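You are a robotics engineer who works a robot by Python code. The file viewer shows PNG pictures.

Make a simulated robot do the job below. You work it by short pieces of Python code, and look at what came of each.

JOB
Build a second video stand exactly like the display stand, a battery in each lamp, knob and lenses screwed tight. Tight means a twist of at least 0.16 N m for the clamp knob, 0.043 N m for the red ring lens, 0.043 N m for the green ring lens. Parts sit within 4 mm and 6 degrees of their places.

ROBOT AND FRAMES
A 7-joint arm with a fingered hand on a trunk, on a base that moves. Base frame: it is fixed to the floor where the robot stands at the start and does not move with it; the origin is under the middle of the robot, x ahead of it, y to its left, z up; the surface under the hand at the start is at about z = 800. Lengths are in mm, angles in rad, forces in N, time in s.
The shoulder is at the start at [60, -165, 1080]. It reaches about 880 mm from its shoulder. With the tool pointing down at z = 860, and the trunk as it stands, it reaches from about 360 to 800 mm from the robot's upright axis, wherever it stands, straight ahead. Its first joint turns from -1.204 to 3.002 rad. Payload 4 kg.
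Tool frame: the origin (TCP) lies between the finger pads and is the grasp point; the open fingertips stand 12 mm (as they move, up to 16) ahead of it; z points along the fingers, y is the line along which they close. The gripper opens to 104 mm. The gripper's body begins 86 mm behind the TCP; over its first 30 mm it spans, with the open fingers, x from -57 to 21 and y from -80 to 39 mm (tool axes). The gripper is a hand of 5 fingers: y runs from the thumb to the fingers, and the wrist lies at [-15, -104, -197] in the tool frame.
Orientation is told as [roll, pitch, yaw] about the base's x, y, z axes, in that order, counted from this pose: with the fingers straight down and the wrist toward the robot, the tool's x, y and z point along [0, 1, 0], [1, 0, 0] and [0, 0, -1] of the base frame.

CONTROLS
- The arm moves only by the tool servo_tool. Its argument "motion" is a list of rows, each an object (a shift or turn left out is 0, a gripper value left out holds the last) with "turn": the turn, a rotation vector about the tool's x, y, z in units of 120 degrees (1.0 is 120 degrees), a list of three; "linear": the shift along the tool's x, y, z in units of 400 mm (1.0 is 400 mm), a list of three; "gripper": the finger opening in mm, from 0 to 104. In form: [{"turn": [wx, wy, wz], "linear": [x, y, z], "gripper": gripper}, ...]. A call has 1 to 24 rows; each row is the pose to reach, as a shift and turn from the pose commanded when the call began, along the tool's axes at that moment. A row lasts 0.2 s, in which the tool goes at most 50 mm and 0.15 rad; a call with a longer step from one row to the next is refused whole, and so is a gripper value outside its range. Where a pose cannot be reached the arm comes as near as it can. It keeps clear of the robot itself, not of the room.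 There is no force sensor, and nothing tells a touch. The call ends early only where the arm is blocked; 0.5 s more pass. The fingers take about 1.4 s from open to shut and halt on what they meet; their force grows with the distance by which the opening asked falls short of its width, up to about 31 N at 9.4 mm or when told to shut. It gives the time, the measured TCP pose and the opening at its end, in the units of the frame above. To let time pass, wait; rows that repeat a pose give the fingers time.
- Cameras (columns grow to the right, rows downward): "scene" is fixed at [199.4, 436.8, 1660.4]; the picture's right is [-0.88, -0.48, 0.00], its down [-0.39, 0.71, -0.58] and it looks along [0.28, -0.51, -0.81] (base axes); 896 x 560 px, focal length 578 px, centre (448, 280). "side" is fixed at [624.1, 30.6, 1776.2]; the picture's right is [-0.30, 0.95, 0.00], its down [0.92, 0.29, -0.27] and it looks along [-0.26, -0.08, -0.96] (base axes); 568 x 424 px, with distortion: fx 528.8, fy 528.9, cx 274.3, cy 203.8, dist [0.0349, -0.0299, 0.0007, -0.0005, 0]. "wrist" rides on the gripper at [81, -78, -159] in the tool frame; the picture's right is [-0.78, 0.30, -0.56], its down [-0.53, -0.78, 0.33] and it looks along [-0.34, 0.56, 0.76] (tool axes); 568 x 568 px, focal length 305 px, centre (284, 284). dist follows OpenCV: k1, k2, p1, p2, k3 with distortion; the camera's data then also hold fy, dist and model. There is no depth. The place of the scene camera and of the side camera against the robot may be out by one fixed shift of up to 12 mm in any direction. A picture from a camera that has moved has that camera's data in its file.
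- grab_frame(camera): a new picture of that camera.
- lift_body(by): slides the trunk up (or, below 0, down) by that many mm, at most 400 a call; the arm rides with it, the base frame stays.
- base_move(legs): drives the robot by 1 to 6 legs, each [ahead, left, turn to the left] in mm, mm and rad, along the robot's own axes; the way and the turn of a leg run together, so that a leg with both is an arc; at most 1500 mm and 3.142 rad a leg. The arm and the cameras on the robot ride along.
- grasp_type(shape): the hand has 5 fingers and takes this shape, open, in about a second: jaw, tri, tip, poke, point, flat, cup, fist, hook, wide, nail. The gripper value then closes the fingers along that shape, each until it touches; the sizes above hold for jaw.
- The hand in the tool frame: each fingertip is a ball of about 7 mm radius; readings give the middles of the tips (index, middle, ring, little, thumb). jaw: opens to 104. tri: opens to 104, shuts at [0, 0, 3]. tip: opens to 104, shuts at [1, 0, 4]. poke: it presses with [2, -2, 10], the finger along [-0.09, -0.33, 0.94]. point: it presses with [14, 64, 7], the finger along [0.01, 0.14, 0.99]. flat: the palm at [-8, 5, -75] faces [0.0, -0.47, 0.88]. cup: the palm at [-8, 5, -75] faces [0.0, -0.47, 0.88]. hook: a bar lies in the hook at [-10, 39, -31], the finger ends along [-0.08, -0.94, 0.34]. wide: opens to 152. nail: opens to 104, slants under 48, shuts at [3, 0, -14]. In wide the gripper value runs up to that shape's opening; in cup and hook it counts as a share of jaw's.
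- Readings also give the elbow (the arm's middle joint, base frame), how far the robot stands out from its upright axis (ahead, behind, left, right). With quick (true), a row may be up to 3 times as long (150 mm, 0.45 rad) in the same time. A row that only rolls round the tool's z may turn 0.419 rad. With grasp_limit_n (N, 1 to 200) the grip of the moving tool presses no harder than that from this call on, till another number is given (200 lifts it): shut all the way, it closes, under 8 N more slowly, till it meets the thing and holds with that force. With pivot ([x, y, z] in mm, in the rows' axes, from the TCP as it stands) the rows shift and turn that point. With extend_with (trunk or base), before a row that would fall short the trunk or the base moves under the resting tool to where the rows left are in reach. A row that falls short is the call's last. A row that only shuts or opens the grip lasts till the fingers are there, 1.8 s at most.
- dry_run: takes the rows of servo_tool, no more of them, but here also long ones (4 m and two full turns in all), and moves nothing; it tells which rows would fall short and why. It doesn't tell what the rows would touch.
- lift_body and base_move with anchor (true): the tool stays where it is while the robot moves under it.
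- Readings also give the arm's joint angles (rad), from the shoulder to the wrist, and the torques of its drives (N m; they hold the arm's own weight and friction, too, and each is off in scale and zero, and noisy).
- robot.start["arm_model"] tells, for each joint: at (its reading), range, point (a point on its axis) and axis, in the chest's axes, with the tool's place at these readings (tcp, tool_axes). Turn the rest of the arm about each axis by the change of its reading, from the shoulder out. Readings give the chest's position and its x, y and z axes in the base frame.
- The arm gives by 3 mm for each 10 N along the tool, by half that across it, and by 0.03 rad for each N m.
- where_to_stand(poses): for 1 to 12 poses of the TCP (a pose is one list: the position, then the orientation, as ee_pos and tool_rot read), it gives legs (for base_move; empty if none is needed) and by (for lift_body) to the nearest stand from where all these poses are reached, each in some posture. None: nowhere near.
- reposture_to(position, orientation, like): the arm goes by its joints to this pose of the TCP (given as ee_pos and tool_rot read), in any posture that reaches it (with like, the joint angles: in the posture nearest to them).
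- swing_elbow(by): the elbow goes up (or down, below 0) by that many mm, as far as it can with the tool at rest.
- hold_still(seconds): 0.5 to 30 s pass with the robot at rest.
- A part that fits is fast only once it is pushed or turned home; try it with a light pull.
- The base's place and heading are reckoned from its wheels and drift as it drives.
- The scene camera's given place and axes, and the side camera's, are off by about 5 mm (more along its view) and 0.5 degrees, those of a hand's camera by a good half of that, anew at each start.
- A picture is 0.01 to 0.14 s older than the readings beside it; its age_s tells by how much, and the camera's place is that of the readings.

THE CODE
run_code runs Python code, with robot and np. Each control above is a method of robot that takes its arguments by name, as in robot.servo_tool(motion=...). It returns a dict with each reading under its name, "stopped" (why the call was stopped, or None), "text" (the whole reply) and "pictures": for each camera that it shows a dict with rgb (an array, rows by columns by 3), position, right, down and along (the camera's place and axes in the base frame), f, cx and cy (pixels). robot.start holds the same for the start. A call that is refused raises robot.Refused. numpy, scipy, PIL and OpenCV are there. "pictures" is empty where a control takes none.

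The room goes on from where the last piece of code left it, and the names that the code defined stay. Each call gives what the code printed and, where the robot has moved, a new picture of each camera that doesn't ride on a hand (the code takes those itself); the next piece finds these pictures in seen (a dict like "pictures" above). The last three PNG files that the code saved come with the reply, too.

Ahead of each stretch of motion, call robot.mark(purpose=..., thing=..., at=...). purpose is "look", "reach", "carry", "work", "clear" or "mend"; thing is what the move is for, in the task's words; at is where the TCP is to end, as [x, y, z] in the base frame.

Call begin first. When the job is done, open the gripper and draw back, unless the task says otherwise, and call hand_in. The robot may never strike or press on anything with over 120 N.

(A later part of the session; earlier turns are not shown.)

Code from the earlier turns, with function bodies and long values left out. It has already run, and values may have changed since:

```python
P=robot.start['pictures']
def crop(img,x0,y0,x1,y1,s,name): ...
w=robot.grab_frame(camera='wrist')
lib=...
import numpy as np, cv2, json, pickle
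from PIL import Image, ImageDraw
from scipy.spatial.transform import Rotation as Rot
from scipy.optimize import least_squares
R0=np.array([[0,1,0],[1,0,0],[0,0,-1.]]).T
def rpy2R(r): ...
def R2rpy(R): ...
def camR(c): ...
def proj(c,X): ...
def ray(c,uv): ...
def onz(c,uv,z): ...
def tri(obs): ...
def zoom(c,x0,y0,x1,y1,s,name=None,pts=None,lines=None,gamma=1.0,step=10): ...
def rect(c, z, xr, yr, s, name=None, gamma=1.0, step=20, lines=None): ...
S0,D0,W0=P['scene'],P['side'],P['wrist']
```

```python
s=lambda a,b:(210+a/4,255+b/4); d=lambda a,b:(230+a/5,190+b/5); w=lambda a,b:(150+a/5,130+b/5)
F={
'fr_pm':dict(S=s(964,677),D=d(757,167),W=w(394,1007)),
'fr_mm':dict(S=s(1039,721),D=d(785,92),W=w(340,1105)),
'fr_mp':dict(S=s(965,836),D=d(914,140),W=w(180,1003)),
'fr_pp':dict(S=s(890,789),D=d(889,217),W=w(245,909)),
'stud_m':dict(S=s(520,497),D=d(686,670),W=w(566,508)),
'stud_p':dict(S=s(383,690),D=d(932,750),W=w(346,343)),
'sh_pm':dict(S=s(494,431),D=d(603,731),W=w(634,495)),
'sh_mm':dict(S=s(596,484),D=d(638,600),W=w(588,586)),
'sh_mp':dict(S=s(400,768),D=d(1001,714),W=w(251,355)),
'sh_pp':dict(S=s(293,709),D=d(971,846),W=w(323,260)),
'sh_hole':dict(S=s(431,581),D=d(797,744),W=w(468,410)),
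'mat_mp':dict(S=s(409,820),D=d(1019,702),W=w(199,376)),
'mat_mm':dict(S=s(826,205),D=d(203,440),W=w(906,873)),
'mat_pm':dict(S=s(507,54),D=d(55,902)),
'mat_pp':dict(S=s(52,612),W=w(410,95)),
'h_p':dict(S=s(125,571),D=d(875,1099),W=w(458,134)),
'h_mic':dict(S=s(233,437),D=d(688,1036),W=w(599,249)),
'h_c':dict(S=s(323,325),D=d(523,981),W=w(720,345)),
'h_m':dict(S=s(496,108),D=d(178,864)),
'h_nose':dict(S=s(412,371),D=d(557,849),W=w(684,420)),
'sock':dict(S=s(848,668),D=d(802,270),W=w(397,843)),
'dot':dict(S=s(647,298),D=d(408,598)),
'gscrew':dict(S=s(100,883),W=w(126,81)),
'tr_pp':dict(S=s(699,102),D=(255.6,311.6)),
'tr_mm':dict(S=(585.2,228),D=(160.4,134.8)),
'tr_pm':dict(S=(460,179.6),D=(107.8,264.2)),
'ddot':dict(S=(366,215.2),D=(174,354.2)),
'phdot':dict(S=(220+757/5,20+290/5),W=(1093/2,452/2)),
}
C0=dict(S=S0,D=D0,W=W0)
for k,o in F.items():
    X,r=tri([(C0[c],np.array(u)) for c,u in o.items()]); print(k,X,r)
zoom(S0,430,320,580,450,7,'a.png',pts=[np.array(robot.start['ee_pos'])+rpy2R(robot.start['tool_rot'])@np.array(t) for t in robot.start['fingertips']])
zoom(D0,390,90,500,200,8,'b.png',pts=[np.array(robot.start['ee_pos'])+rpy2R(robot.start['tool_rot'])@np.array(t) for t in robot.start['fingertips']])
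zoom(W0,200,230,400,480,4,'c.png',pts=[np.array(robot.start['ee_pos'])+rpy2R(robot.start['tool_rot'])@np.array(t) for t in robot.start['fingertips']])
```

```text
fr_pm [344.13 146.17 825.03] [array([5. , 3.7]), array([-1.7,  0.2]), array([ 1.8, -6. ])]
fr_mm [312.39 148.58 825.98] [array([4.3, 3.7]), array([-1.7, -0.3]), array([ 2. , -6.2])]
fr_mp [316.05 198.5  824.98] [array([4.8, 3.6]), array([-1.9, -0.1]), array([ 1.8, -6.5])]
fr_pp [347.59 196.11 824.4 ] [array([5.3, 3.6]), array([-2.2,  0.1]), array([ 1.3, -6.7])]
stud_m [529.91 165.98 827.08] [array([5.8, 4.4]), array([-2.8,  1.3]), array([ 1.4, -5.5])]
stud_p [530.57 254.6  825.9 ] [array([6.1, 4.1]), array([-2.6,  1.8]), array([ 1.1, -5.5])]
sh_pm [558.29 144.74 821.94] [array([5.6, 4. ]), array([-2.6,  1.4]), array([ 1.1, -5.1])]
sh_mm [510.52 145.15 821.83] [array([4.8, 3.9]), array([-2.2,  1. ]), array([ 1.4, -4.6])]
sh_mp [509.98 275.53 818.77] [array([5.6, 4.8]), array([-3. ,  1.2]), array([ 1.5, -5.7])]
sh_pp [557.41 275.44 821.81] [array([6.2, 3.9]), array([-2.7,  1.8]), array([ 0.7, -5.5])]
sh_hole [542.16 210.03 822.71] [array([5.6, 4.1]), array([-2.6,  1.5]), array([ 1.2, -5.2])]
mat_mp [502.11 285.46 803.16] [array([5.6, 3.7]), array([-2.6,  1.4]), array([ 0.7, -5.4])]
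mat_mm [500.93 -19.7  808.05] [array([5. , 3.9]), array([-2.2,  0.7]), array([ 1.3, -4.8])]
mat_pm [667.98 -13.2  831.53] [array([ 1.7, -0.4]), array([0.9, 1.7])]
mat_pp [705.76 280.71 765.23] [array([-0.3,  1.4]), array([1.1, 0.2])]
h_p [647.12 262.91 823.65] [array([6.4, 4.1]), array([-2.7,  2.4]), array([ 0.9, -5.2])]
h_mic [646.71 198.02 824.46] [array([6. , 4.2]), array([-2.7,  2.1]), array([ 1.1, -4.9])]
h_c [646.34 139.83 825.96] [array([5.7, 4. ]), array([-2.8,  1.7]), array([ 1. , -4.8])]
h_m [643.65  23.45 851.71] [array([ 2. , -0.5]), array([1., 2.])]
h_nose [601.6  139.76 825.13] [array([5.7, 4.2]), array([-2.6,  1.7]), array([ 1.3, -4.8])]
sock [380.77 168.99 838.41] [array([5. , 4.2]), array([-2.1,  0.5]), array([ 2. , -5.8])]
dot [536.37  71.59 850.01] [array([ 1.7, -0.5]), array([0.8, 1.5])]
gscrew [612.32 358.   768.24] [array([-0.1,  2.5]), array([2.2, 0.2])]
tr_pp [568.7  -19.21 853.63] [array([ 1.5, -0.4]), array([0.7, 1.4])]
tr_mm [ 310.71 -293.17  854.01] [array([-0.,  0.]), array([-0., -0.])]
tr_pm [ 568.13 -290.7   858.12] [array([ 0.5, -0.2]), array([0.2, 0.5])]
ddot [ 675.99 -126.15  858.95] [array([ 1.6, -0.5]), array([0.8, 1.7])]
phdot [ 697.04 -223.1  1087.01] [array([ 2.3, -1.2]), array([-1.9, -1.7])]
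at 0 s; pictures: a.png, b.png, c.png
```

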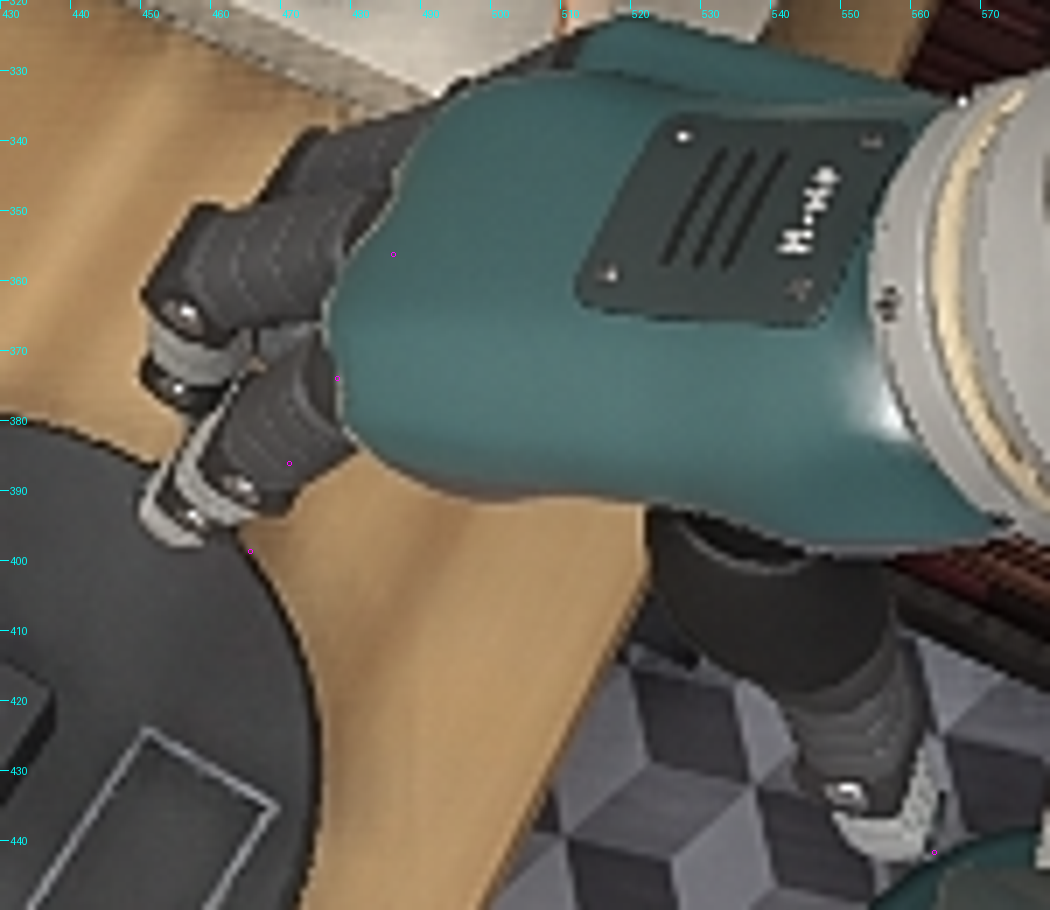

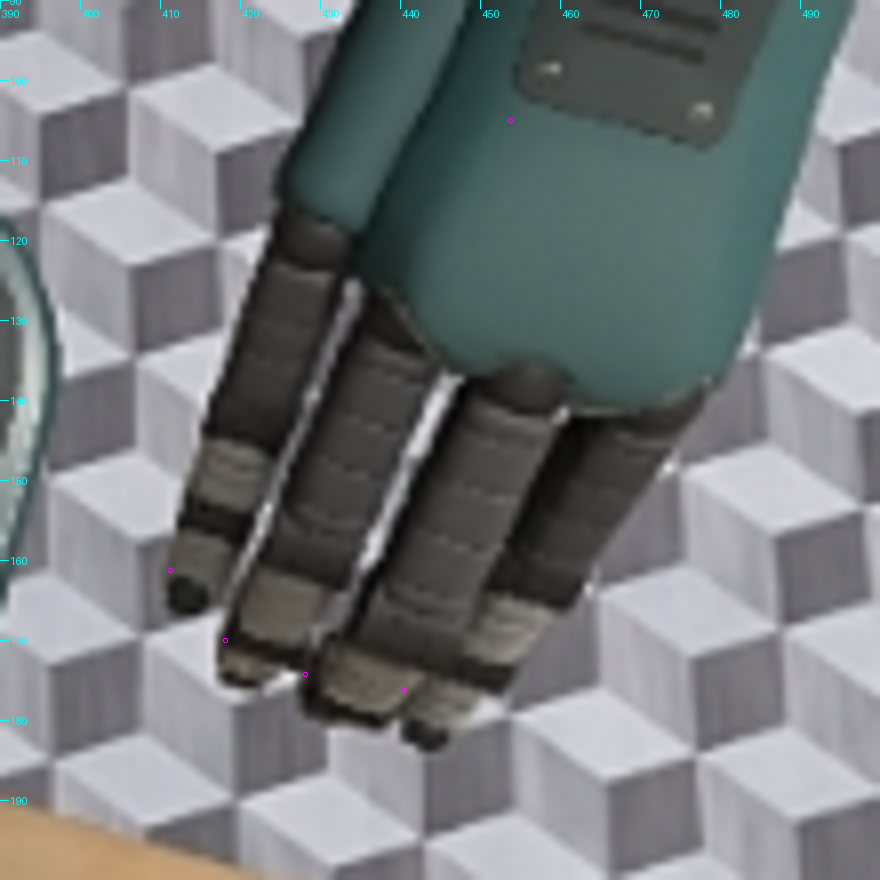

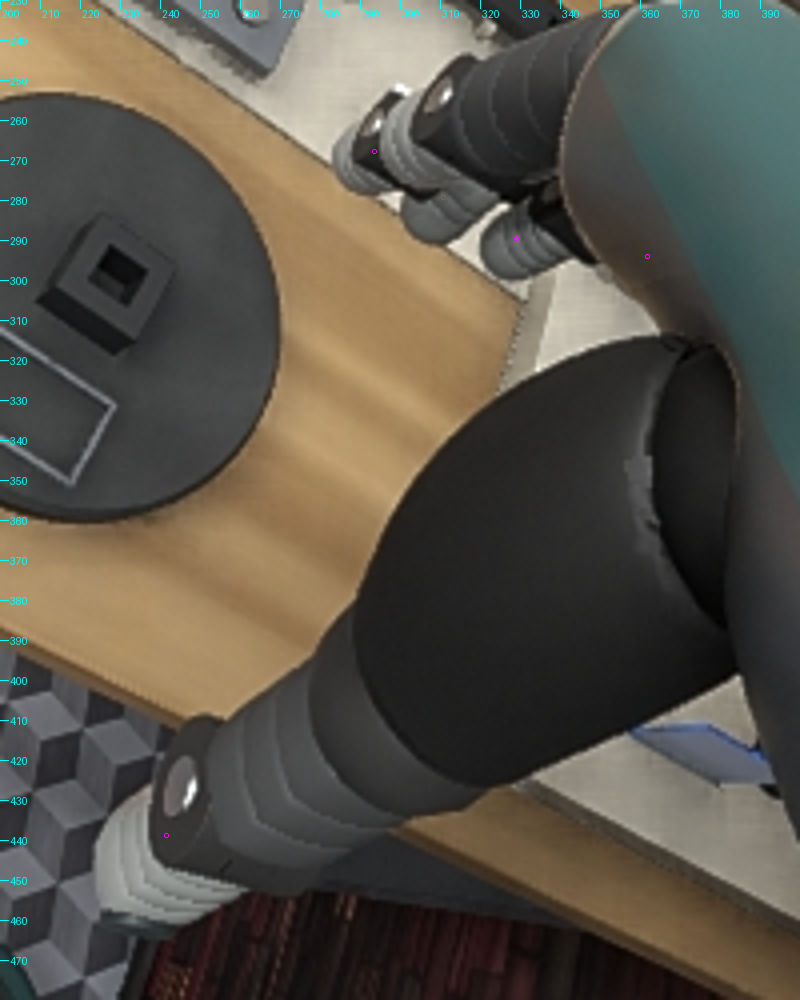

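```python
def adj(c,p):
    c=dict(c); Rr=Rot.from_rotvec(p[3:6]).as_matrix(); M=camR(c)@Rr.T
    c['position']=np.array(c['position'])+p[:3]; c['right'],c['down'],c['along']=M; return c
st=robot.start
tips=[np.array(st['ee_pos'])+rpy2R(st['tool_rot'])@np.array(t) for t in st['fingertips']]
known=[('W',tips[0],(291,270),1.5),('W',tips[1],(309,282),1.5),('W',tips[2],(328,291.5),1.5),
       ('S',tips[0],(455,392.5),1.5),('S',tips[4],(556,436.5),2),
       ('D',tips[0],(444,179),1.5),('D',tips[2],(421.5,172),1.5),('D',tips[3],(414,163),1.5)]
names=list(F)
X0=np.array([tri([(C0[c],np.array(u)) for c,u in F[k].items()])[0] for k in names])
def res(p):
    sh=p[18:21]
    cs={c:adj(C0[c],p[6*i:6*i+6]+(np.r_[sh,0,0,0] if c!='W' else 0)) for i,c in enumerate('SDW')}
    X=p[21:].reshape(-1,3); r=[]
    for k,x in zip(names,X):
        for c,u in F[k].items(): r+=list((proj(cs[c],x)-u)/0.35)
    for c,x,u,sg in known: r+=list((proj(cs[c],x)-u)/sg)
    r+=list(p[0:3]/4)+list(p[3:6]/0.007)+list(p[6:9]/4)+list(p[9:12]/0.007)+list(p[12:15]/2)+list(p[15:18]/0.004)+list(sh/7)
    Z=dict(zip(names,X[:,2]))
    for grp in (['mat_mp','mat_mm','mat_pm','mat_pp'],['h_p','h_mic','h_c','h_m','h_nose'],['fr_pm','fr_mm','fr_mp','fr_pp'],['tr_pp','tr_mm','tr_pm'],['sh_pm','sh_mm','sh_mp','sh_pp','sh_hole']):
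        z=np.array([Z[g] for g in grp]); r+=list((z-z.mean())/0.3)
    return np.array(r)
o=least_squares(res,np.r_[np.zeros(21),X0.ravel()],loss='soft_l1',x_scale=np.r_[[1,1,1,.002,.002,.002]*3,np.ones(3+X0.size)])
p=o.x; print(o.cost); print(p[:18].reshape(3,6)*[1,1,1,57.3,57.3,57.3],p[18:21])
cs={c:adj(C0[c],p[6*i:6*i+6]+(np.r_[p[18:21],0,0,0] if c!='W' else 0)) for i,c in enumerate('SDW')}
for k,x in zip(names,p[21:].reshape(-1,3)): print(k,x,[np.round(proj(cs[c],x)-u,1) for c,u in F[k].items()])
for c,x,u,sg in known: print(c,proj(cs[c],x)-u)
```

```text
24.99151646184119
[[ -2.31  -1.63 -10.71  -0.03   0.28  -0.27]
 [  0.87   0.84   2.88  -0.26   0.    -0.  ]
 [  1.63  -0.98   1.31   0.21  -0.07   0.03]] [-4.08 -2.21 -5.47]
fr_pm [339.41 143.87 820.92] [array([ 0.1, -0.1]), array([0.2, 0.2]), array([-0. ,  0.1])]
fr_mm [307.85 146.1  820.94] [array([-0.5, -0. ]), array([-0. , -0.2]), array([-0. ,  0.2])]
fr_mp [311.44 196.1  820.93] [array([-0.2, -0. ]), array([-0. , -0.1]), array([-0. ,  0.1])]
fr_pp [342.86 193.69 820.93] [array([ 0.2, -0.1]), array([-0.3, -0.1]), array([-0.3, -0.5])]
stud_m [523.38 163.8  825.68] [array([0.2, 0.3]), array([-0.2,  0.1]), array([ 0.1, -0.3])]
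stud_p [523.66 251.78 825.75] [array([0.2, 0.1]), array([0.1, 0.2]), array([ 0.1, -0. ])]
sh_pm [551.38 142.7  820.89] [array([ 0.1, -0.2]), array([ 0.2, -0. ]), array([-0. , -0.1])]
sh_mm [503.97 143.35 820.89] [array([-0.6, -0.2]), array([ 0.6, -0.2]), array([0.2, 0.4])]
sh_mp [502.58 272.27 820.87] [array([-0.1,  0.5]), array([-0.1, -0.8]), array([ 1. , -0.5])]
sh_pp [550.45 272.38 821.05] [array([0.1, 0. ]), array([-0.2,  0.2]), array([-0.3,  0.1])]
sh_hole [535.58 207.45 821.05] [array([-0.1,  0.2]), array([-0.2,  0.1]), array([-0. ,  0.3])]
mat_mp [495.47 282.39 803.34] [array([-0.2, -0.1]), array([ 0. , -0.1]), array([-0.1,  0.1])]
mat_mm [495.43 -21.95 803.37] [array([ 0.2, -0.3]), array([0.1, 0.3]), array([-0.4,  0.1])]
mat_pm [663.5  -22.69 803.32] [array([-0.2, -0. ]), array([-0. , -0.2])]
mat_pp [663.61 281.89 803.29] [array([ 0.2, -0.1]), array([-0. , -0.3])]
h_p [638.82 259.74 823.91] [array([ 0.1, -0. ]), array([0.1, 0. ]), array([ 0.1, -0.1])]
h_mic [638.75 195.41 823.92] [array([-0. ,  0.1]), array([0.1, 0. ]), array([0.2, 0. ])]
h_c [638.92 137.6  823.99] [array([-0.1, -0.1]), array([-0.1, -0. ]), array([-0.3,  0.1])]
h_m [638.69  14.86 823.98] [array([0.2, 0.1]), array([-0. ,  0.2])]
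h_nose [594.33 137.65 823.91] [array([ 0., -0.]), array([0.2, 0.1]), array([0.2, 0.1])]
sock [375.7  166.8  835.66] [array([-0.1,  0.2]), array([0.1, 0. ]), array([0.4, 0.2])]
dot [529.05  64.76 825.61] [array([ 0.1, -0. ]), array([0. , 0.1])]
gscrew [579.05 353.77 803.31] [array([0. , 0.1]), array([ 0.1, -0. ])]
tr_pp [562.1  -28.29 826.69] [array([-0. ,  0.1]), array([-0.1, -0. ])]
tr_mm [ 298.46 -308.07  826.66] [array([-0., -0.]), array([ 0., -0.])]
tr_pm [ 561.83 -308.11  826.65] [array([-0.3,  0. ]), array([-0. , -0.2])]
ddot [ 672.19 -138.98  828.52] [array([ 0.1, -0. ]), array([0. , 0.1])]
phdot [ 662.62 -194.11 1096.26] [array([ 0.2, -0.1]), array([-0.1, -0.2])]
W [0.63 0.01]
W [ 0.05 -0.48]
W [-0.69  0.16]
S [ 0.92 -0.5 ]
S [-0.64 -1.23]
D [-0.05 -0.45]
D [-0.09  0.22]
D [0.52 0.47]
at 0 s; pictures: none, as the robot has not moved
```

```python
CAL={c:p[6*i:6*i+6]+(np.r_[p[18:21],0,0,0] if c!='W' else 0) for i,c in enumerate('SDW')}
PT=dict(zip(names,p[21:].reshape(-1,3)))
def avg(cam,n=6):
    fr=[robot.grab_frame(camera=cam)['pictures'][cam] for i in range(n)]
    c=dict(fr[-1]); c['rgb']=np.mean([f['rgb'].astype(float) for f in fr],0).round().astype(np.uint8); return c
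S0=avg('scene');D0=avg('side');W0=avg('wrist')
S=adj(S0,CAL['S']);D=adj(D0,CAL['D']);W=adj(W0,CAL['W'])
zoom(S,435,140,535,245,11,'a.png',gamma=.8)
zoom(D,98,185,198,280,11,'b.png',gamma=.8)
zoom(S,380,190,470,295,11,'c.png',gamma=.6)
```

```text
at 0 s; pictures: a.png, b.png, c.png
```

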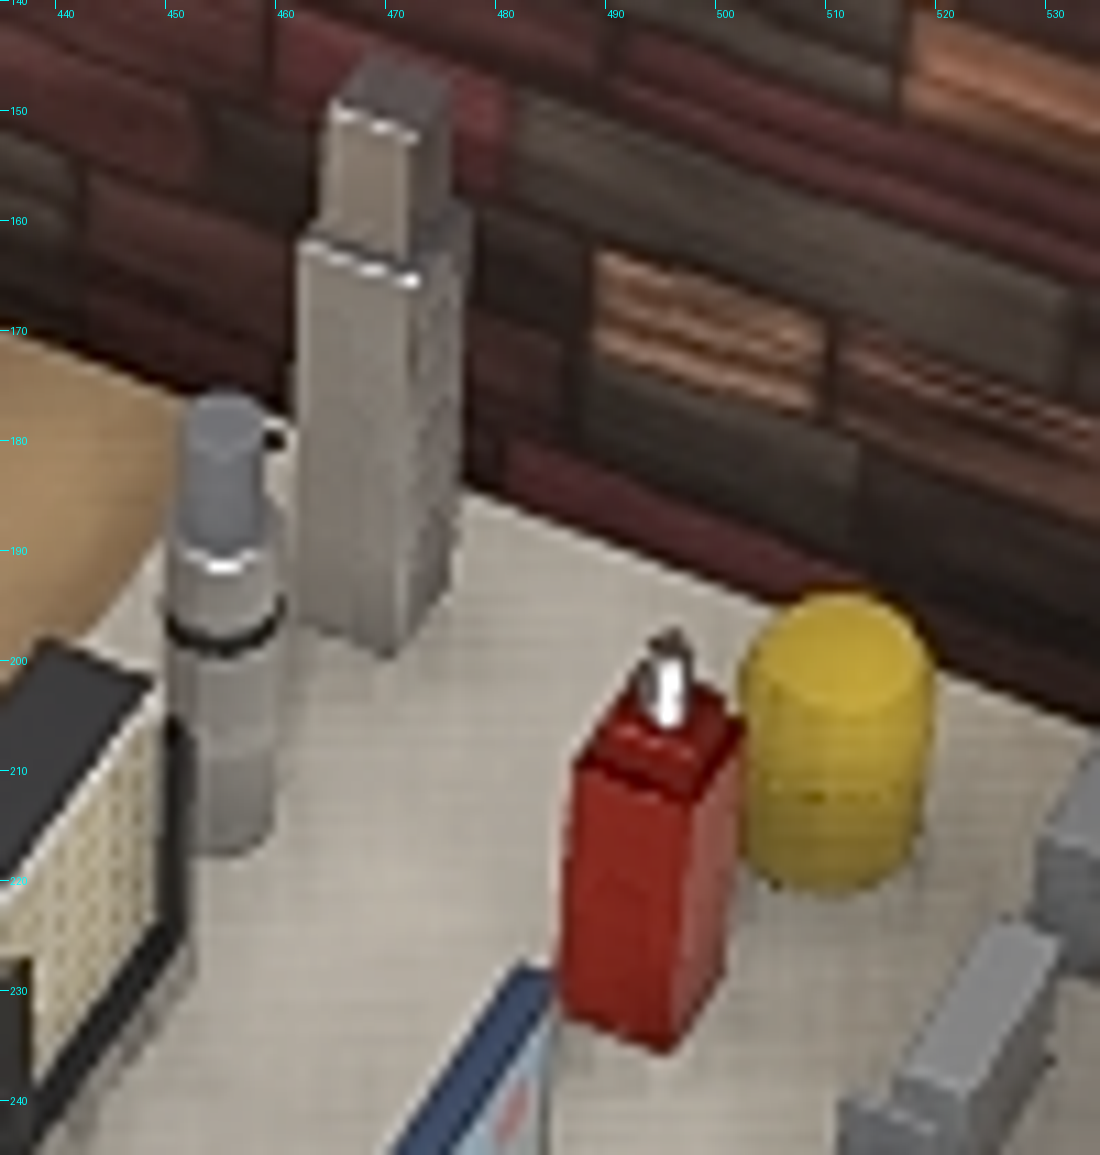

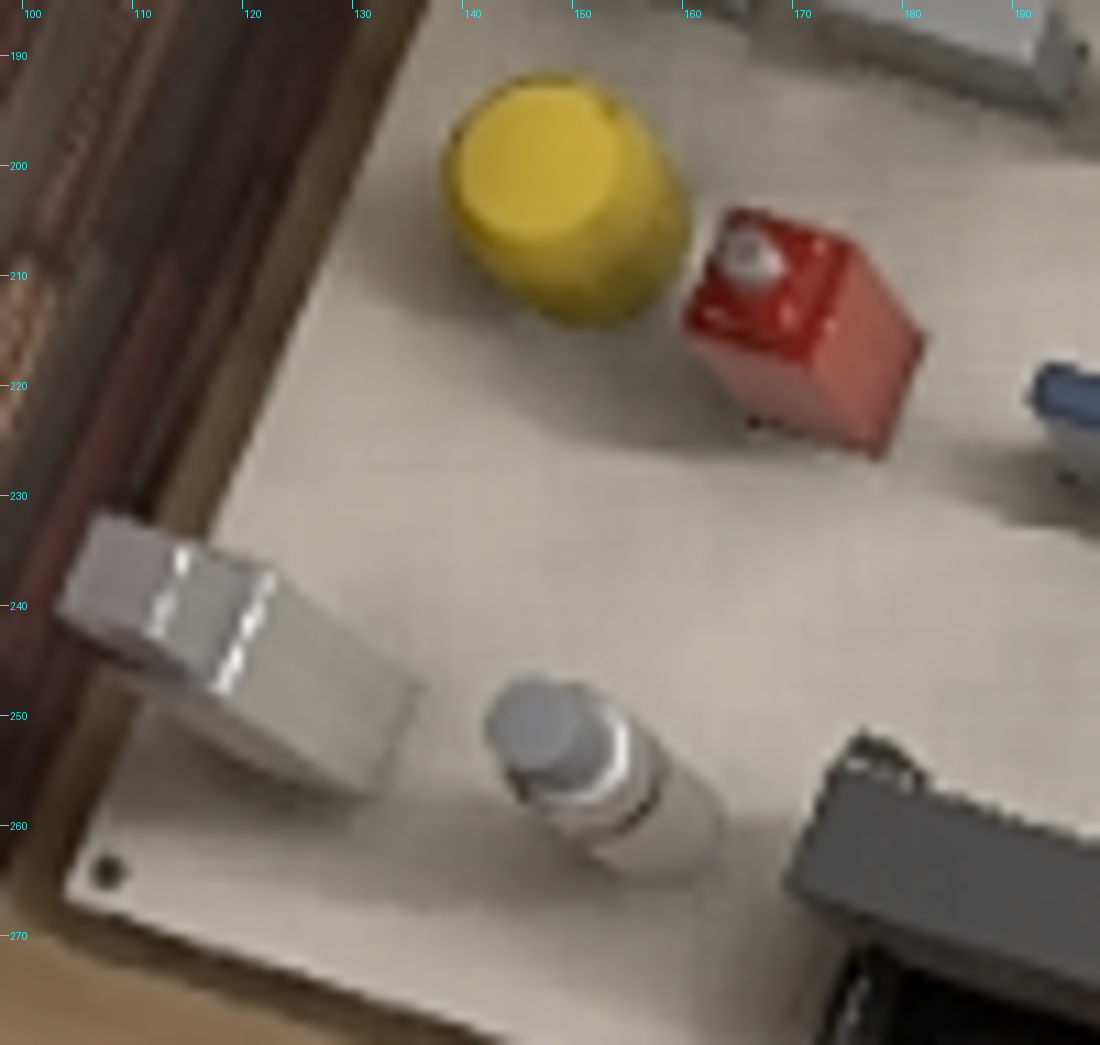

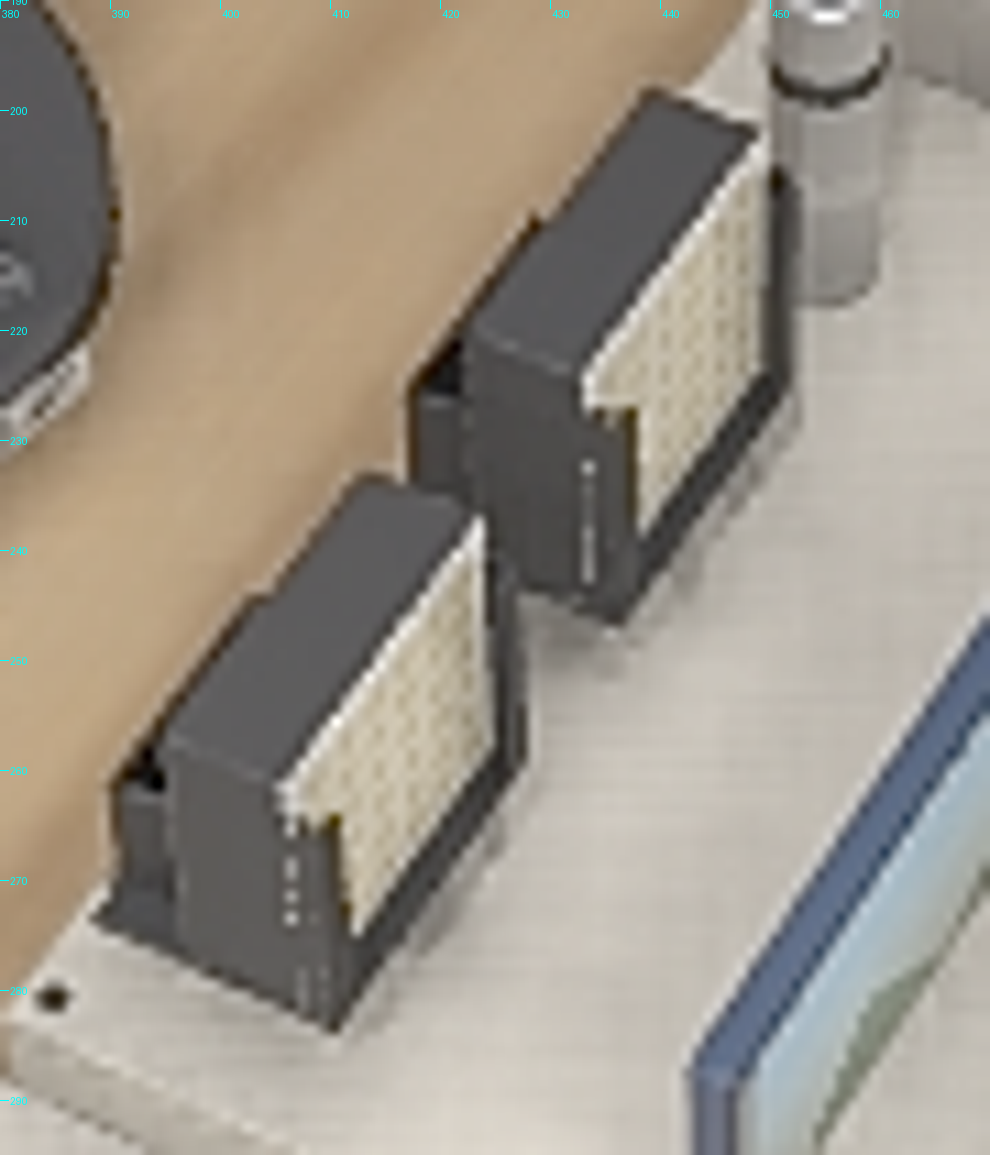

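```python
zoom(S,465,195,595,335,8,'a.png',gamma=.8)
zoom(D,135,125,305,230,7,'b.png',gamma=.8)
zoom(D,160,210,280,320,9,'c.png',gamma=.6)
```

```text
at 0 s; pictures: a.png, b.png, c.png
```

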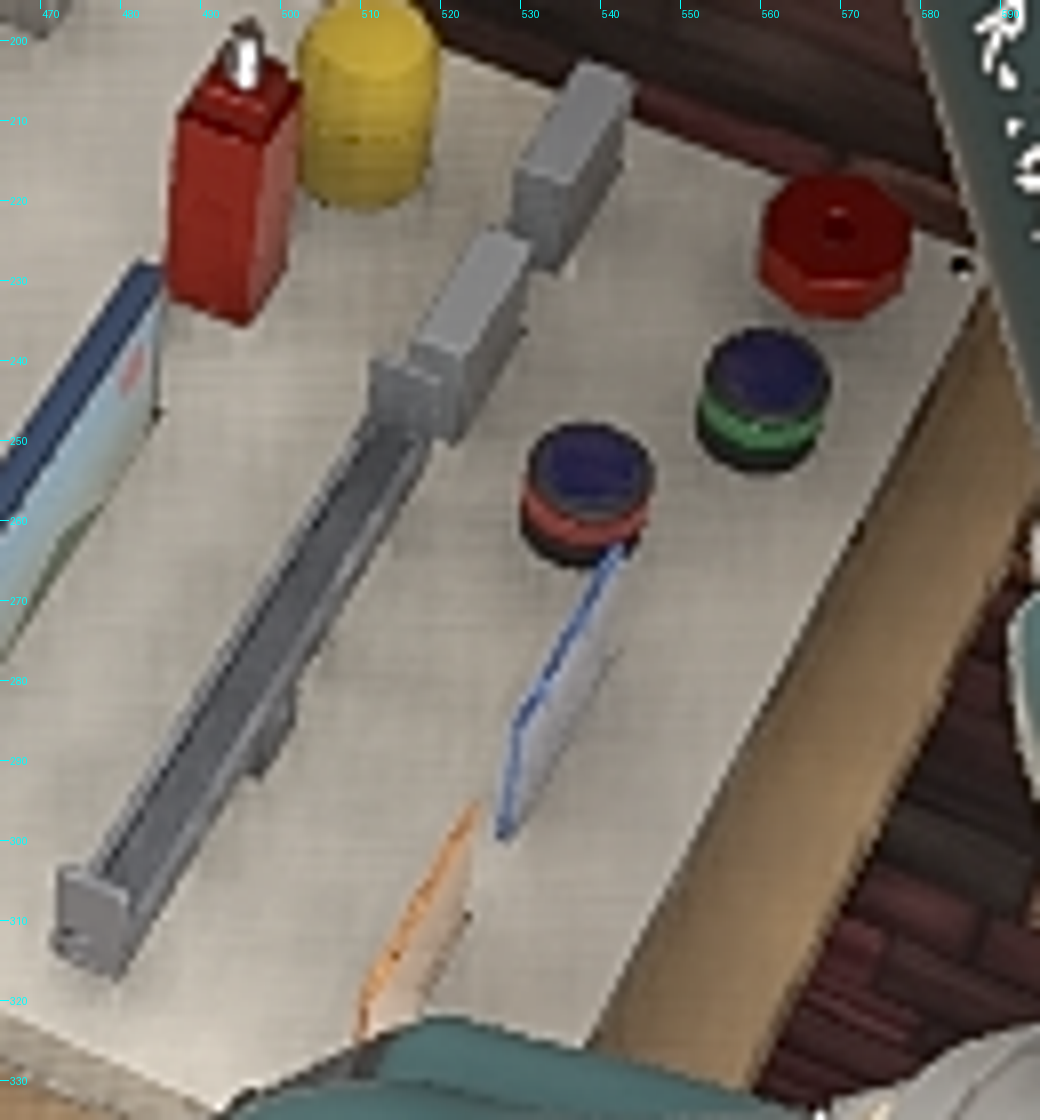

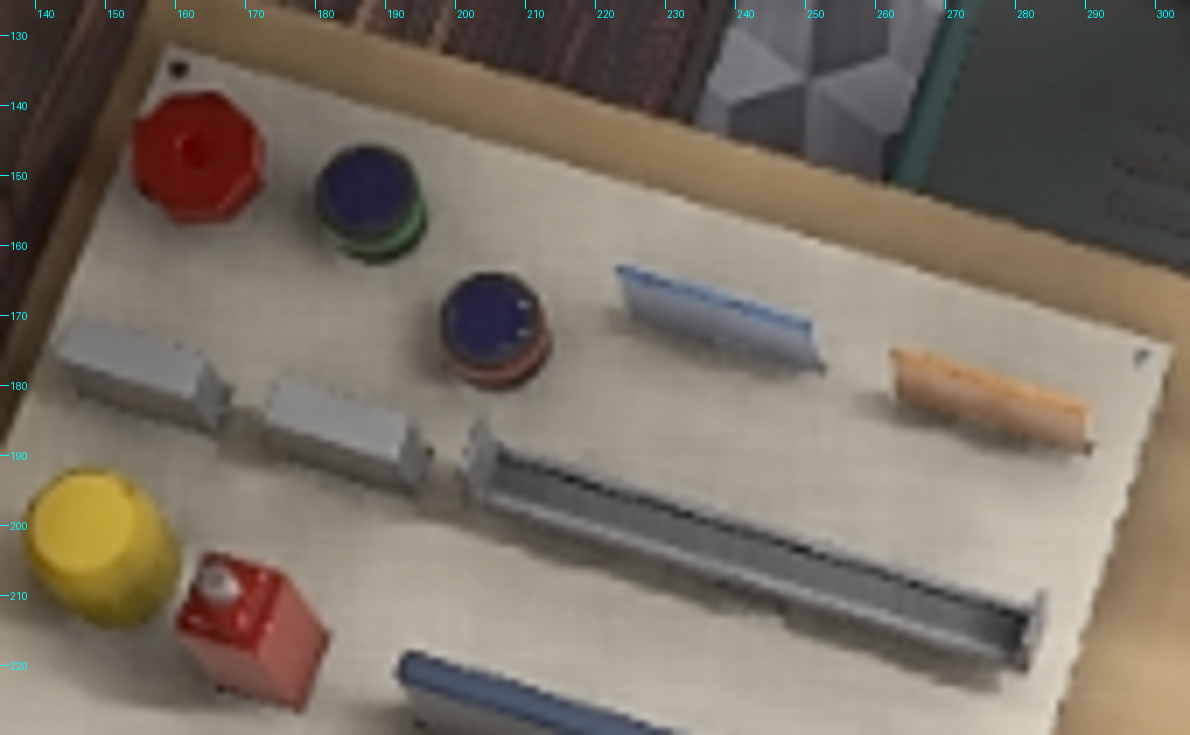

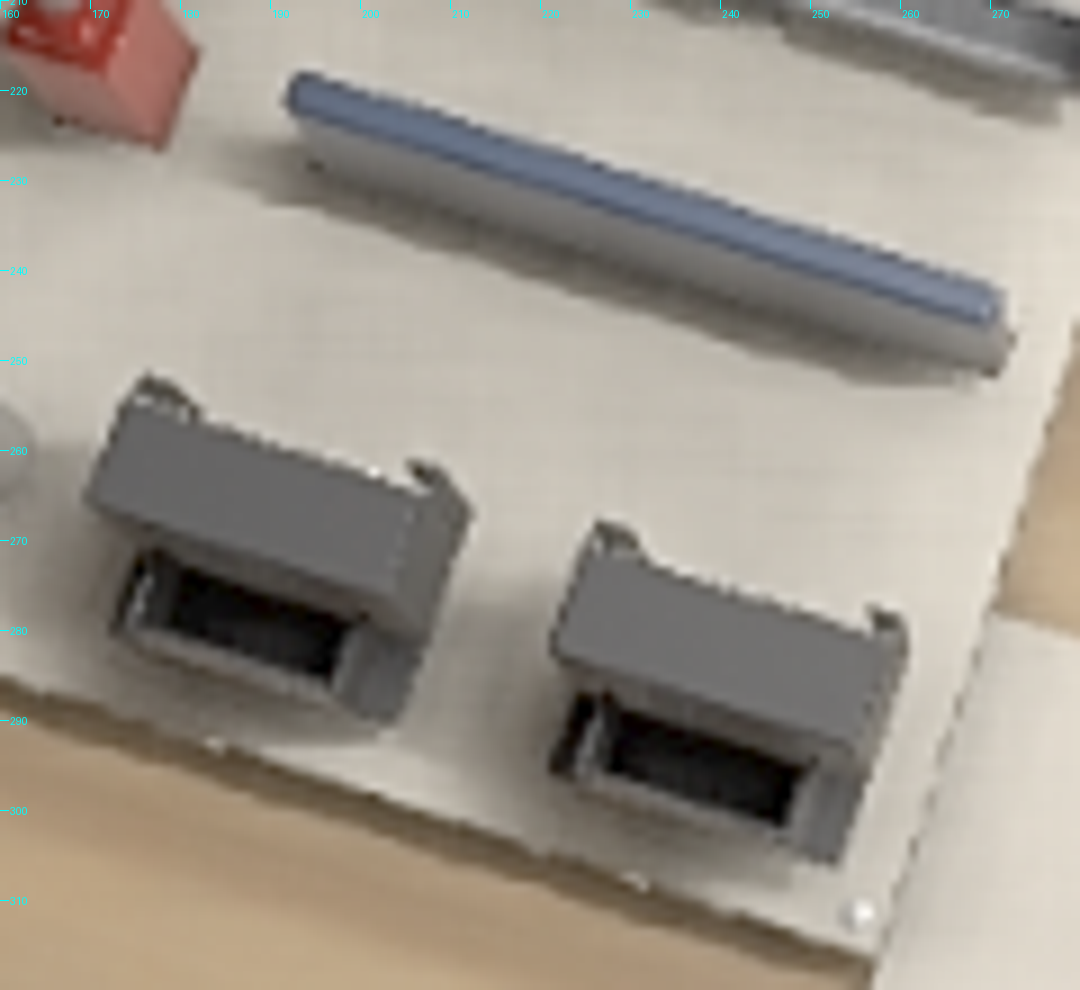

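```python
zoom(S,230,55,350,195,8,'a.png',gamma=.7)
zoom(W,405,100,568,280,6,'b.png',gamma=.7)
zoom(S,295,25,410,250,5,'c.png',gamma=.7)
```

```text
at 0 s; pictures: a.png, b.png, c.png
```

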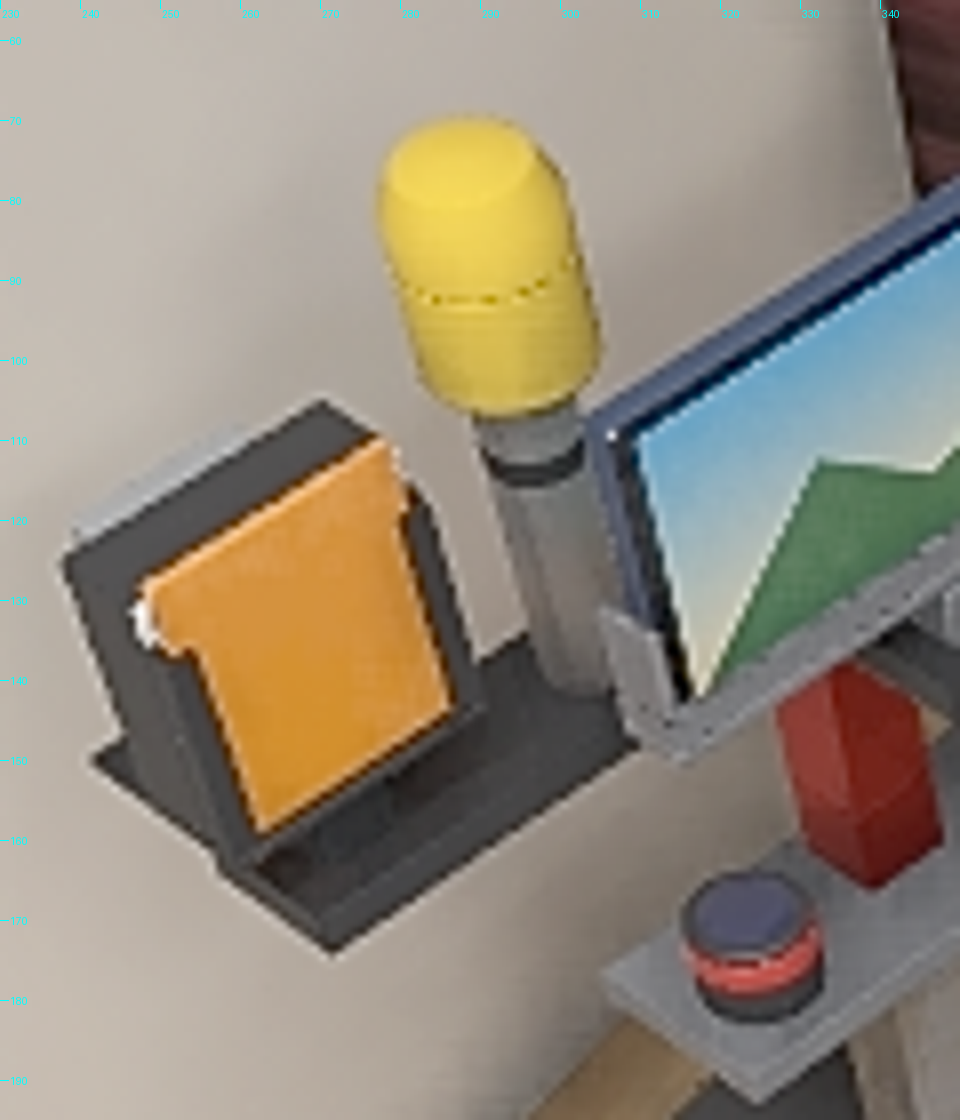

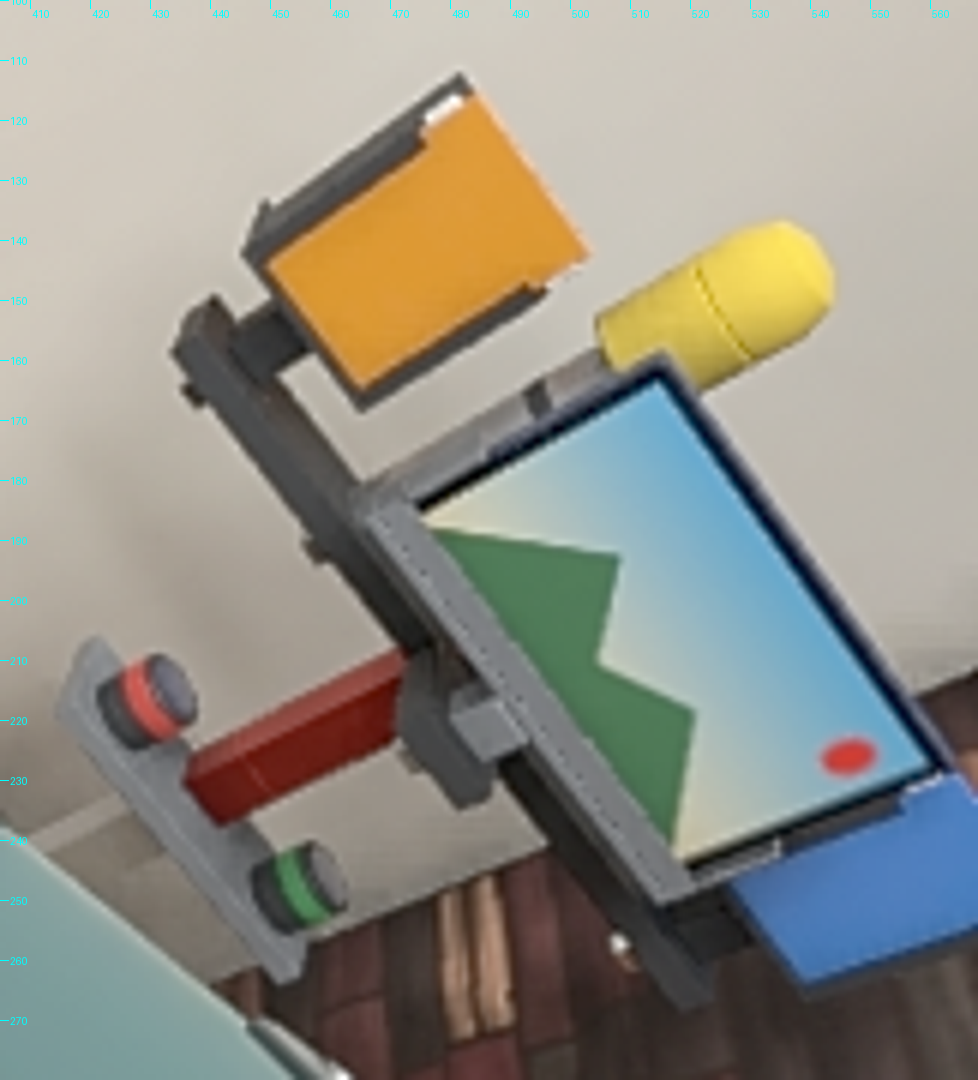

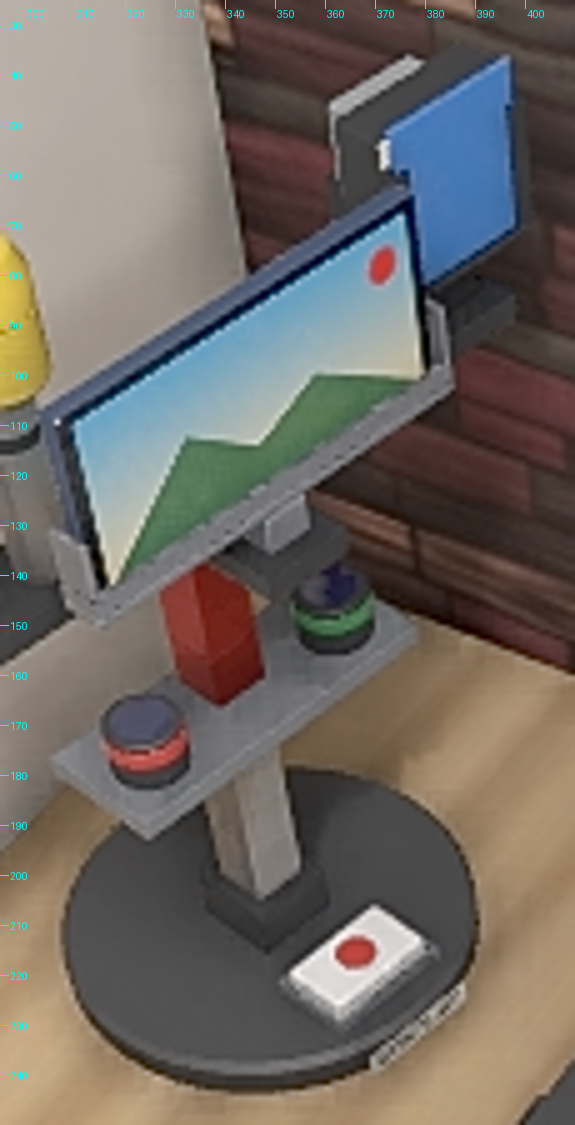

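```python
def Z(x0,y0,s): return lambda a,b:np.array([x0+a/s,y0+b/s])
def T(n,*o):
    X,r=tri(o); print(n,X,np.round(np.abs(r).max(),1)); PT[n]=X; return X
s1=Z(435,140,11); d1=Z(98,185,11); s2=Z(380,190,11); d2=Z(160,210,9); s3=Z(465,195,8); d3=Z(135,125,7)
T('pole top',(S,s1(395,93)),(D,d1(123,574)))
T('ten pp',(S,s1(337,112)),(D,d1(158,632)));T('ten mp',(S,s1(412,135)),(D,d1(183,550)))
T('sh pp',(S,s1(303,245)),(D,d1(222,688)));T('sh mp',(S,s1(412,280)),(D,d1(270,575)))
T('bot mp',(S,s1(388,658)),(D,d1(425,685)))
T('mic',(S,s1(224,424)),(D,d1(539,725)));T('foam',(S,s1(843,655)),(D,d1(538,162)));T('redstud',(S,s1(671,643)),(D,d1(742,250)))
T('red pp',(S,s1(575,770)),(D,d1(808,365)));T('red mp',(S,s1(692,805)),(D,d1(855,245)));T('red bot mp',(S,s1(668,1055)),(D,d1(928,340)))
for n,a,b in [('LB pm',(650,88),(83,497)),('LB mm',(760,130),(125,405)),('LB mp',(578,375),(420,498)),('LB pp',(465,330),(383,595)),('LA pm',(362,472),(550,648)),('LA mm',(477,515),(590,548)),('LA mp',(280,785),(895,645)),('LA pp',(162,735),(860,745))]: T(n,(S,s2(*a)),(D,d2(*b)))
for n,a,b in [('knob',(838,228),(193,151)),('green',(768,377),(367,193)),('redl',(590,470),(491,318)),('bat1',(574,124),(130,352)),('bat2',(470,296),(338,412)),('blue m',(622,545),(617,269)),('blue p',(517,725),(811,324)),('or m',(476,805),(891,352)),('or p',(365,998),(1090,408)),('crad mp',(125,895),(1043,592)),('crad pp',(60,870),(1030,645)),('crad mm',(440,380),(483,422)),('crad pm',(375,355),(465,470))]: T(n,(S,s3(*a)),(D,d3(*b)))
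T('ph m',(S,s3(150,265)),(D,d2(292,90)));T('ph p',(S,s2(718,1075)),(D,d2(1000,305)))
print('display')
s4=Z(230,55,8); w4=Z(405,100,6); s5=Z(295,25,5); d5=Z(0,290,5)
T('d or top p',(S,s4(143,588)),(W,w4(474,92)));T('d or top m',(S,s4(385,437)),(W,w4(591,254)))
T('d or bot p',(S,s4(262,835)),(W,w4(266,265)));T('d or bot m',(S,s4(455,708)),(W,w4(362,392)))
T('d ph top p',(S,s4(610,436)),(W,w4(665,358)))
T('d bar p',(S,s4(333,925)),(W,w4(192,337)))
T('d redlens',(S,s4(750,913)),(W,w4(172,687)))
T('d greenlens',(S,s5(332,585)),(W,w4(325,872)))
T('d shelf mp',(S,s4(757,1075)),(W,w4(72,703)))
T('d foam',(S,s4(460,162)),(W,w4(808,255)))
T('d blue top p',(S,s5(387,130)),(D,d5(262,265)));T('d blue top m',(S,s5(510,57)),(D,d5(62,148)))
T('d ph top m',(S,s5(405,187)),(D,d5(392,192)))
T('d ph top p2',(S,s4(598,425)),(D,d5(888,510)))
T('d bat top pp',(S,s5(332,105)),(D,d5(135,380)))
print('knob',[onz(D,d5(610,496),z) for z in (1030,1040,1050)])
```

```text
pole top [ 528.26 -281.47  942.42] 0.1
ten pp [ 534.68 -273.5   941.91] 0.1
ten mp [ 522.07 -275.14  941.09] 0.2
sh pp [ 537.56 -270.32  914.88] 0.4
sh mp [ 518.65 -270.81  914.73] 0.1
bot mp [ 518.27 -269.66  826.86] 0.2
mic [ 528.3  -222.71  919.05] 0.2
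foam [ 436.38 -272.07  866.5 ] 0.0
redstud [ 448.45 -223.28  908.29] 0.2
red pp [ 458.36 -213.58  883.16] 0.1
red mp [ 437.93 -212.99  885.95] 0.1
red bot mp [ 437.14 -212.2   825.01] 0.2
LB pm [ 538.49 -183.3   901.55] 0.3
LB mm [ 519.36 -182.74  901.59] 0.2
LB mp [ 519.55 -124.59  901.42] 0.1
LB pp [ 538.9  -124.54  901.73] 0.3
LA pm [538.71 -92.35 901.28] 0.2
LA mm [518.87 -91.67 902.83] 0.2
LA mp [518.77 -32.94 903.15] 0.3
LA pp [538.3  -32.95 903.34] 0.0
knob [ 325.14 -289.91  842.9 ] 0.1
green [ 322.63 -240.89  843.34] 0.0
redl [ 346.75 -196.67  844.73] 0.2
bat1 [ 387.48 -280.7   854.77] 0.4
bat2 [ 387.09 -222.68  854.66] 0.8
blue m [ 329.42 -165.49  864.21] 0.1
blue p [ 329.6  -111.73  865.61] 0.3
or m [329.63 -90.19 863.88] 0.1
or p [329.66 -36.13 866.47] 0.0
crad mp [381.15 -32.87 870.18] 0.0
crad pp [395.27 -31.95 870.15] 0.1
crad mm [ 380.68 -183.67  869.59] 0.3
crad pm [ 395.12 -182.87  870.97] 0.1
ph m [ 448.48 -180.13  873.68] 0.0
ph p [447.34 -35.9  874.03] 0.3
display
d or top p [ 743.89   -2.   1105.65] 0.0
d or top m [ 731.82  -55.   1106.21] 0.1
d or bot p [ 739.67   -5.97 1046.68] 0.1
d or bot m [ 729.66  -51.82 1046.67] 0.4
d ph top p [ 690.33  -68.68 1112.67] 0.2
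d bar p [ 733.92   -9.39 1022.77] 0.3
d redlens [ 719.23 -104.74  953.16] 0.1
d greenlens [ 700.26 -191.06  954.04] 0.4
d shelf mp [704.82 -81.19 932.81] 0.1
d foam [ 733.67  -91.15 1140.27] 0.1
d blue top p [ 686.98 -234.19 1111.47] 1.3
d blue top m [ 677.01 -293.22 1107.62] 0.7
d ph top m [ 662.69 -209.34 1114.18] 0.3
d ph top p2 [ 694.91  -69.83 1112.17] 0.4
d bat top pp [ 723.29 -257.17 1096.67] 0.3
knob [array([ 723.16, -153.05, 1030.  ]), array([ 721.78, -150.6 , 1040.  ]), array([ 720.41, -148.14, 1050.  ])]
at 0 s; pictures: none, as the robot has not moved
```

```python
AM=robot.start['arm_model']
lib2=r'''
AXs=np.array(AM['axis'],float); AXs/=np.linalg.norm(AXs,axis=1)[:,None]; PTs=np.array(AM['point'],float); Q0=np.array(AM['at']); RNG=np.array(AM['range'])
TA=np.array(AM['tool_axes'],float).T; TC=np.array(AM['tcp'],float)
def fk(q,chest=(2.1,0.1,1080.6)):
    Rc=np.eye(3); t=np.zeros(3); pts=[]; axs=[]
    for i in range(7):
        pts.append(Rc@PTs[i]+t+chest); axs.append(Rc@AXs[i])
        Ri=Rot.from_rotvec(AXs[i]*(q[i]-Q0[i])).as_matrix()
        t=t+Rc@(PTs[i]-Ri@PTs[i]); Rc=Rc@Ri
    return Rc@TC+t+chest,Rc@TA,np.array(pts),np.array(axs)
def jac(q,chest=(2.1,0.1,1080.6)):
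    p,R,pts,axs=fk(q,chest); return np.vstack([np.cross(axs,p-pts).T,axs.T])
def ik(p,R,q0,chest=(2.1,0.1,1080.6),w=0.3):
    def f(q):
        a,B,_,_=fk(q,chest); return np.r_[a-p,300*Rot.from_matrix(B@R.T).as_rotvec(),w*(q-q0)]
    o=least_squares(f,np.clip(q0,RNG[:,0]+.051,RNG[:,1]-.051),bounds=(RNG[:,0]+.05,RNG[:,1]-.05))
    return o.x,np.linalg.norm(o.fun[:6])
def rows_for(p0,Rs0,poses):
    out=[]
    for ps in poses:
        p,R=ps[0],ps[1]
        r={'linear':[float(v) for v in Rs0.T@(np.array(p)-p0)/400],'turn':[float(v) for v in Rot.from_matrix(Rs0.T@R).as_rotvec()/np.radians(120)]}
        if len(ps)>2 and ps[2] is not None: r['gripper']=float(ps[2])
        out.append(r)
    return out
def RY(yaw,pitch=0,roll=0): return rpy2R(np.radians([roll,pitch,yaw]))
'''
exec(lib2); open('lib2.py','w').write(lib2)
p0=np.array(st['ee_pos']);Rs=rpy2R(st['tool_rot'])
print(fk(np.array(st['joint angles']))[2])
r=robot.dry_run(motion=rows_for(p0,Rs,[([529,65,823],RY(0)),([325,170,830],RY(0)),([528,-281,905],RY(0)),([376,167,1150],RY(0))]))
print(r)
print('wall/floor',[onz(D,u,0) for u in [(235,136),(250,105),(262,86)]], 'table corner',onz(D,(90+340/5,110+60/5),800), onz(D,(180/5,290+640/5),800))
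q0=np.array(st['joint angles'])
for ch in (0,100,200,300):
  print('trunk',ch)
  for n,pp in [('remote',[529,65,823]),('frame',[325,170,830]),('bar',[639,138,820]),('pole',[528,-281,905]),('knob',[325,-290,835]),('lens',[364,211,950]),('kn',[376,167,1035]),('lampP',[385,290,1110]),('foam',[380,225,1170])]:
    ok=[]
    for sg in (1,-1):
        q,e=ik(np.array(pp),RY(0),q0,(2,0,1080+ch)); y=0
        if e>2: ok.append(None); continue
        while abs(y)<200:
            q2,e=ik(np.array(pp),RY(y+sg*15),q,(2,0,1080+ch))
            if e>2: break
            y+=sg*15;q=q2
        ok.append(y)
    print('  ',n,ok)
```

```text
[[  60.2   -94.7  1080.6 ]
 [  60.2  -164.7  1080.6 ]
 [ 141.54 -150.43 1140.52]
 [ 326.15  -98.06 1282.73]
 [ 277.53   -5.77 1278.35]
 [ 148.99  166.48 1244.35]
 [ 182.19  166.43 1200.55]]
{'stopped': None, 'text': 'every row is in reach\nfingertips at the last pose, as now bent (base frame): [[433.0, 174.0, 1148.0], [434.0, 157.0, 1147.0], [434.0, 140.0, 1151.0], [432.0, 125.0, 1170.0], [316.0, 168.0, 1149.0]]', 'every row is in reach': '', 'fingertips at the last pose, as now bent (base frame)': [[433.0, 174.0, 1148.0], [434.0, 157.0, 1147.0], [434.0, 140.0, 1151.0], [432.0, 125.0, 1170.0], [316.0, 168.0, 1149.0]], 'pictures': {}}
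wall/floor [array([ -59.86, -343.8 ,    0.  ]), array([-193.05, -330.62,    0.  ]), array([-280.05, -312.33,    0.  ])] table corner [ 265.   -332.01  800.  ] [ 841.13 -331.39  800.  ]
trunk 0
   remote [210, -120]
   frame [210, -45]
   bar [105, -45]
   pole [180, -135]
   knob [None, None]
   lens [210, -45]
   kn [210, -90]
   lampP [135, 0]
   foam [165, -30]
trunk 100
   remote [210, -105]
   frame [210, -45]
   bar [90, -45]
   pole [195, -120]
   knob [210, 0]
   lens [210, -45]
   kn [210, -75]
   lampP [150, 0]
   foam [180, -45]
trunk 200
   remote [150, -120]
   frame [210, -60]
   bar [75, -30]
   pole [180, -135]
   knob [210, -105]
   lens [210, -45]
   kn [210, -60]
   lampP [150, 0]
   foam [195, -30]
trunk 300
   remote [120, -75]
   frame [210, -75]
   bar [None, None]
   pole [210, -150]
   knob [45, -120]
   lens [195, -45]
   kn [210, -60]
   lampP [150, 0]
   foam [195, -30]
at 0 s; pictures: scene, side
```

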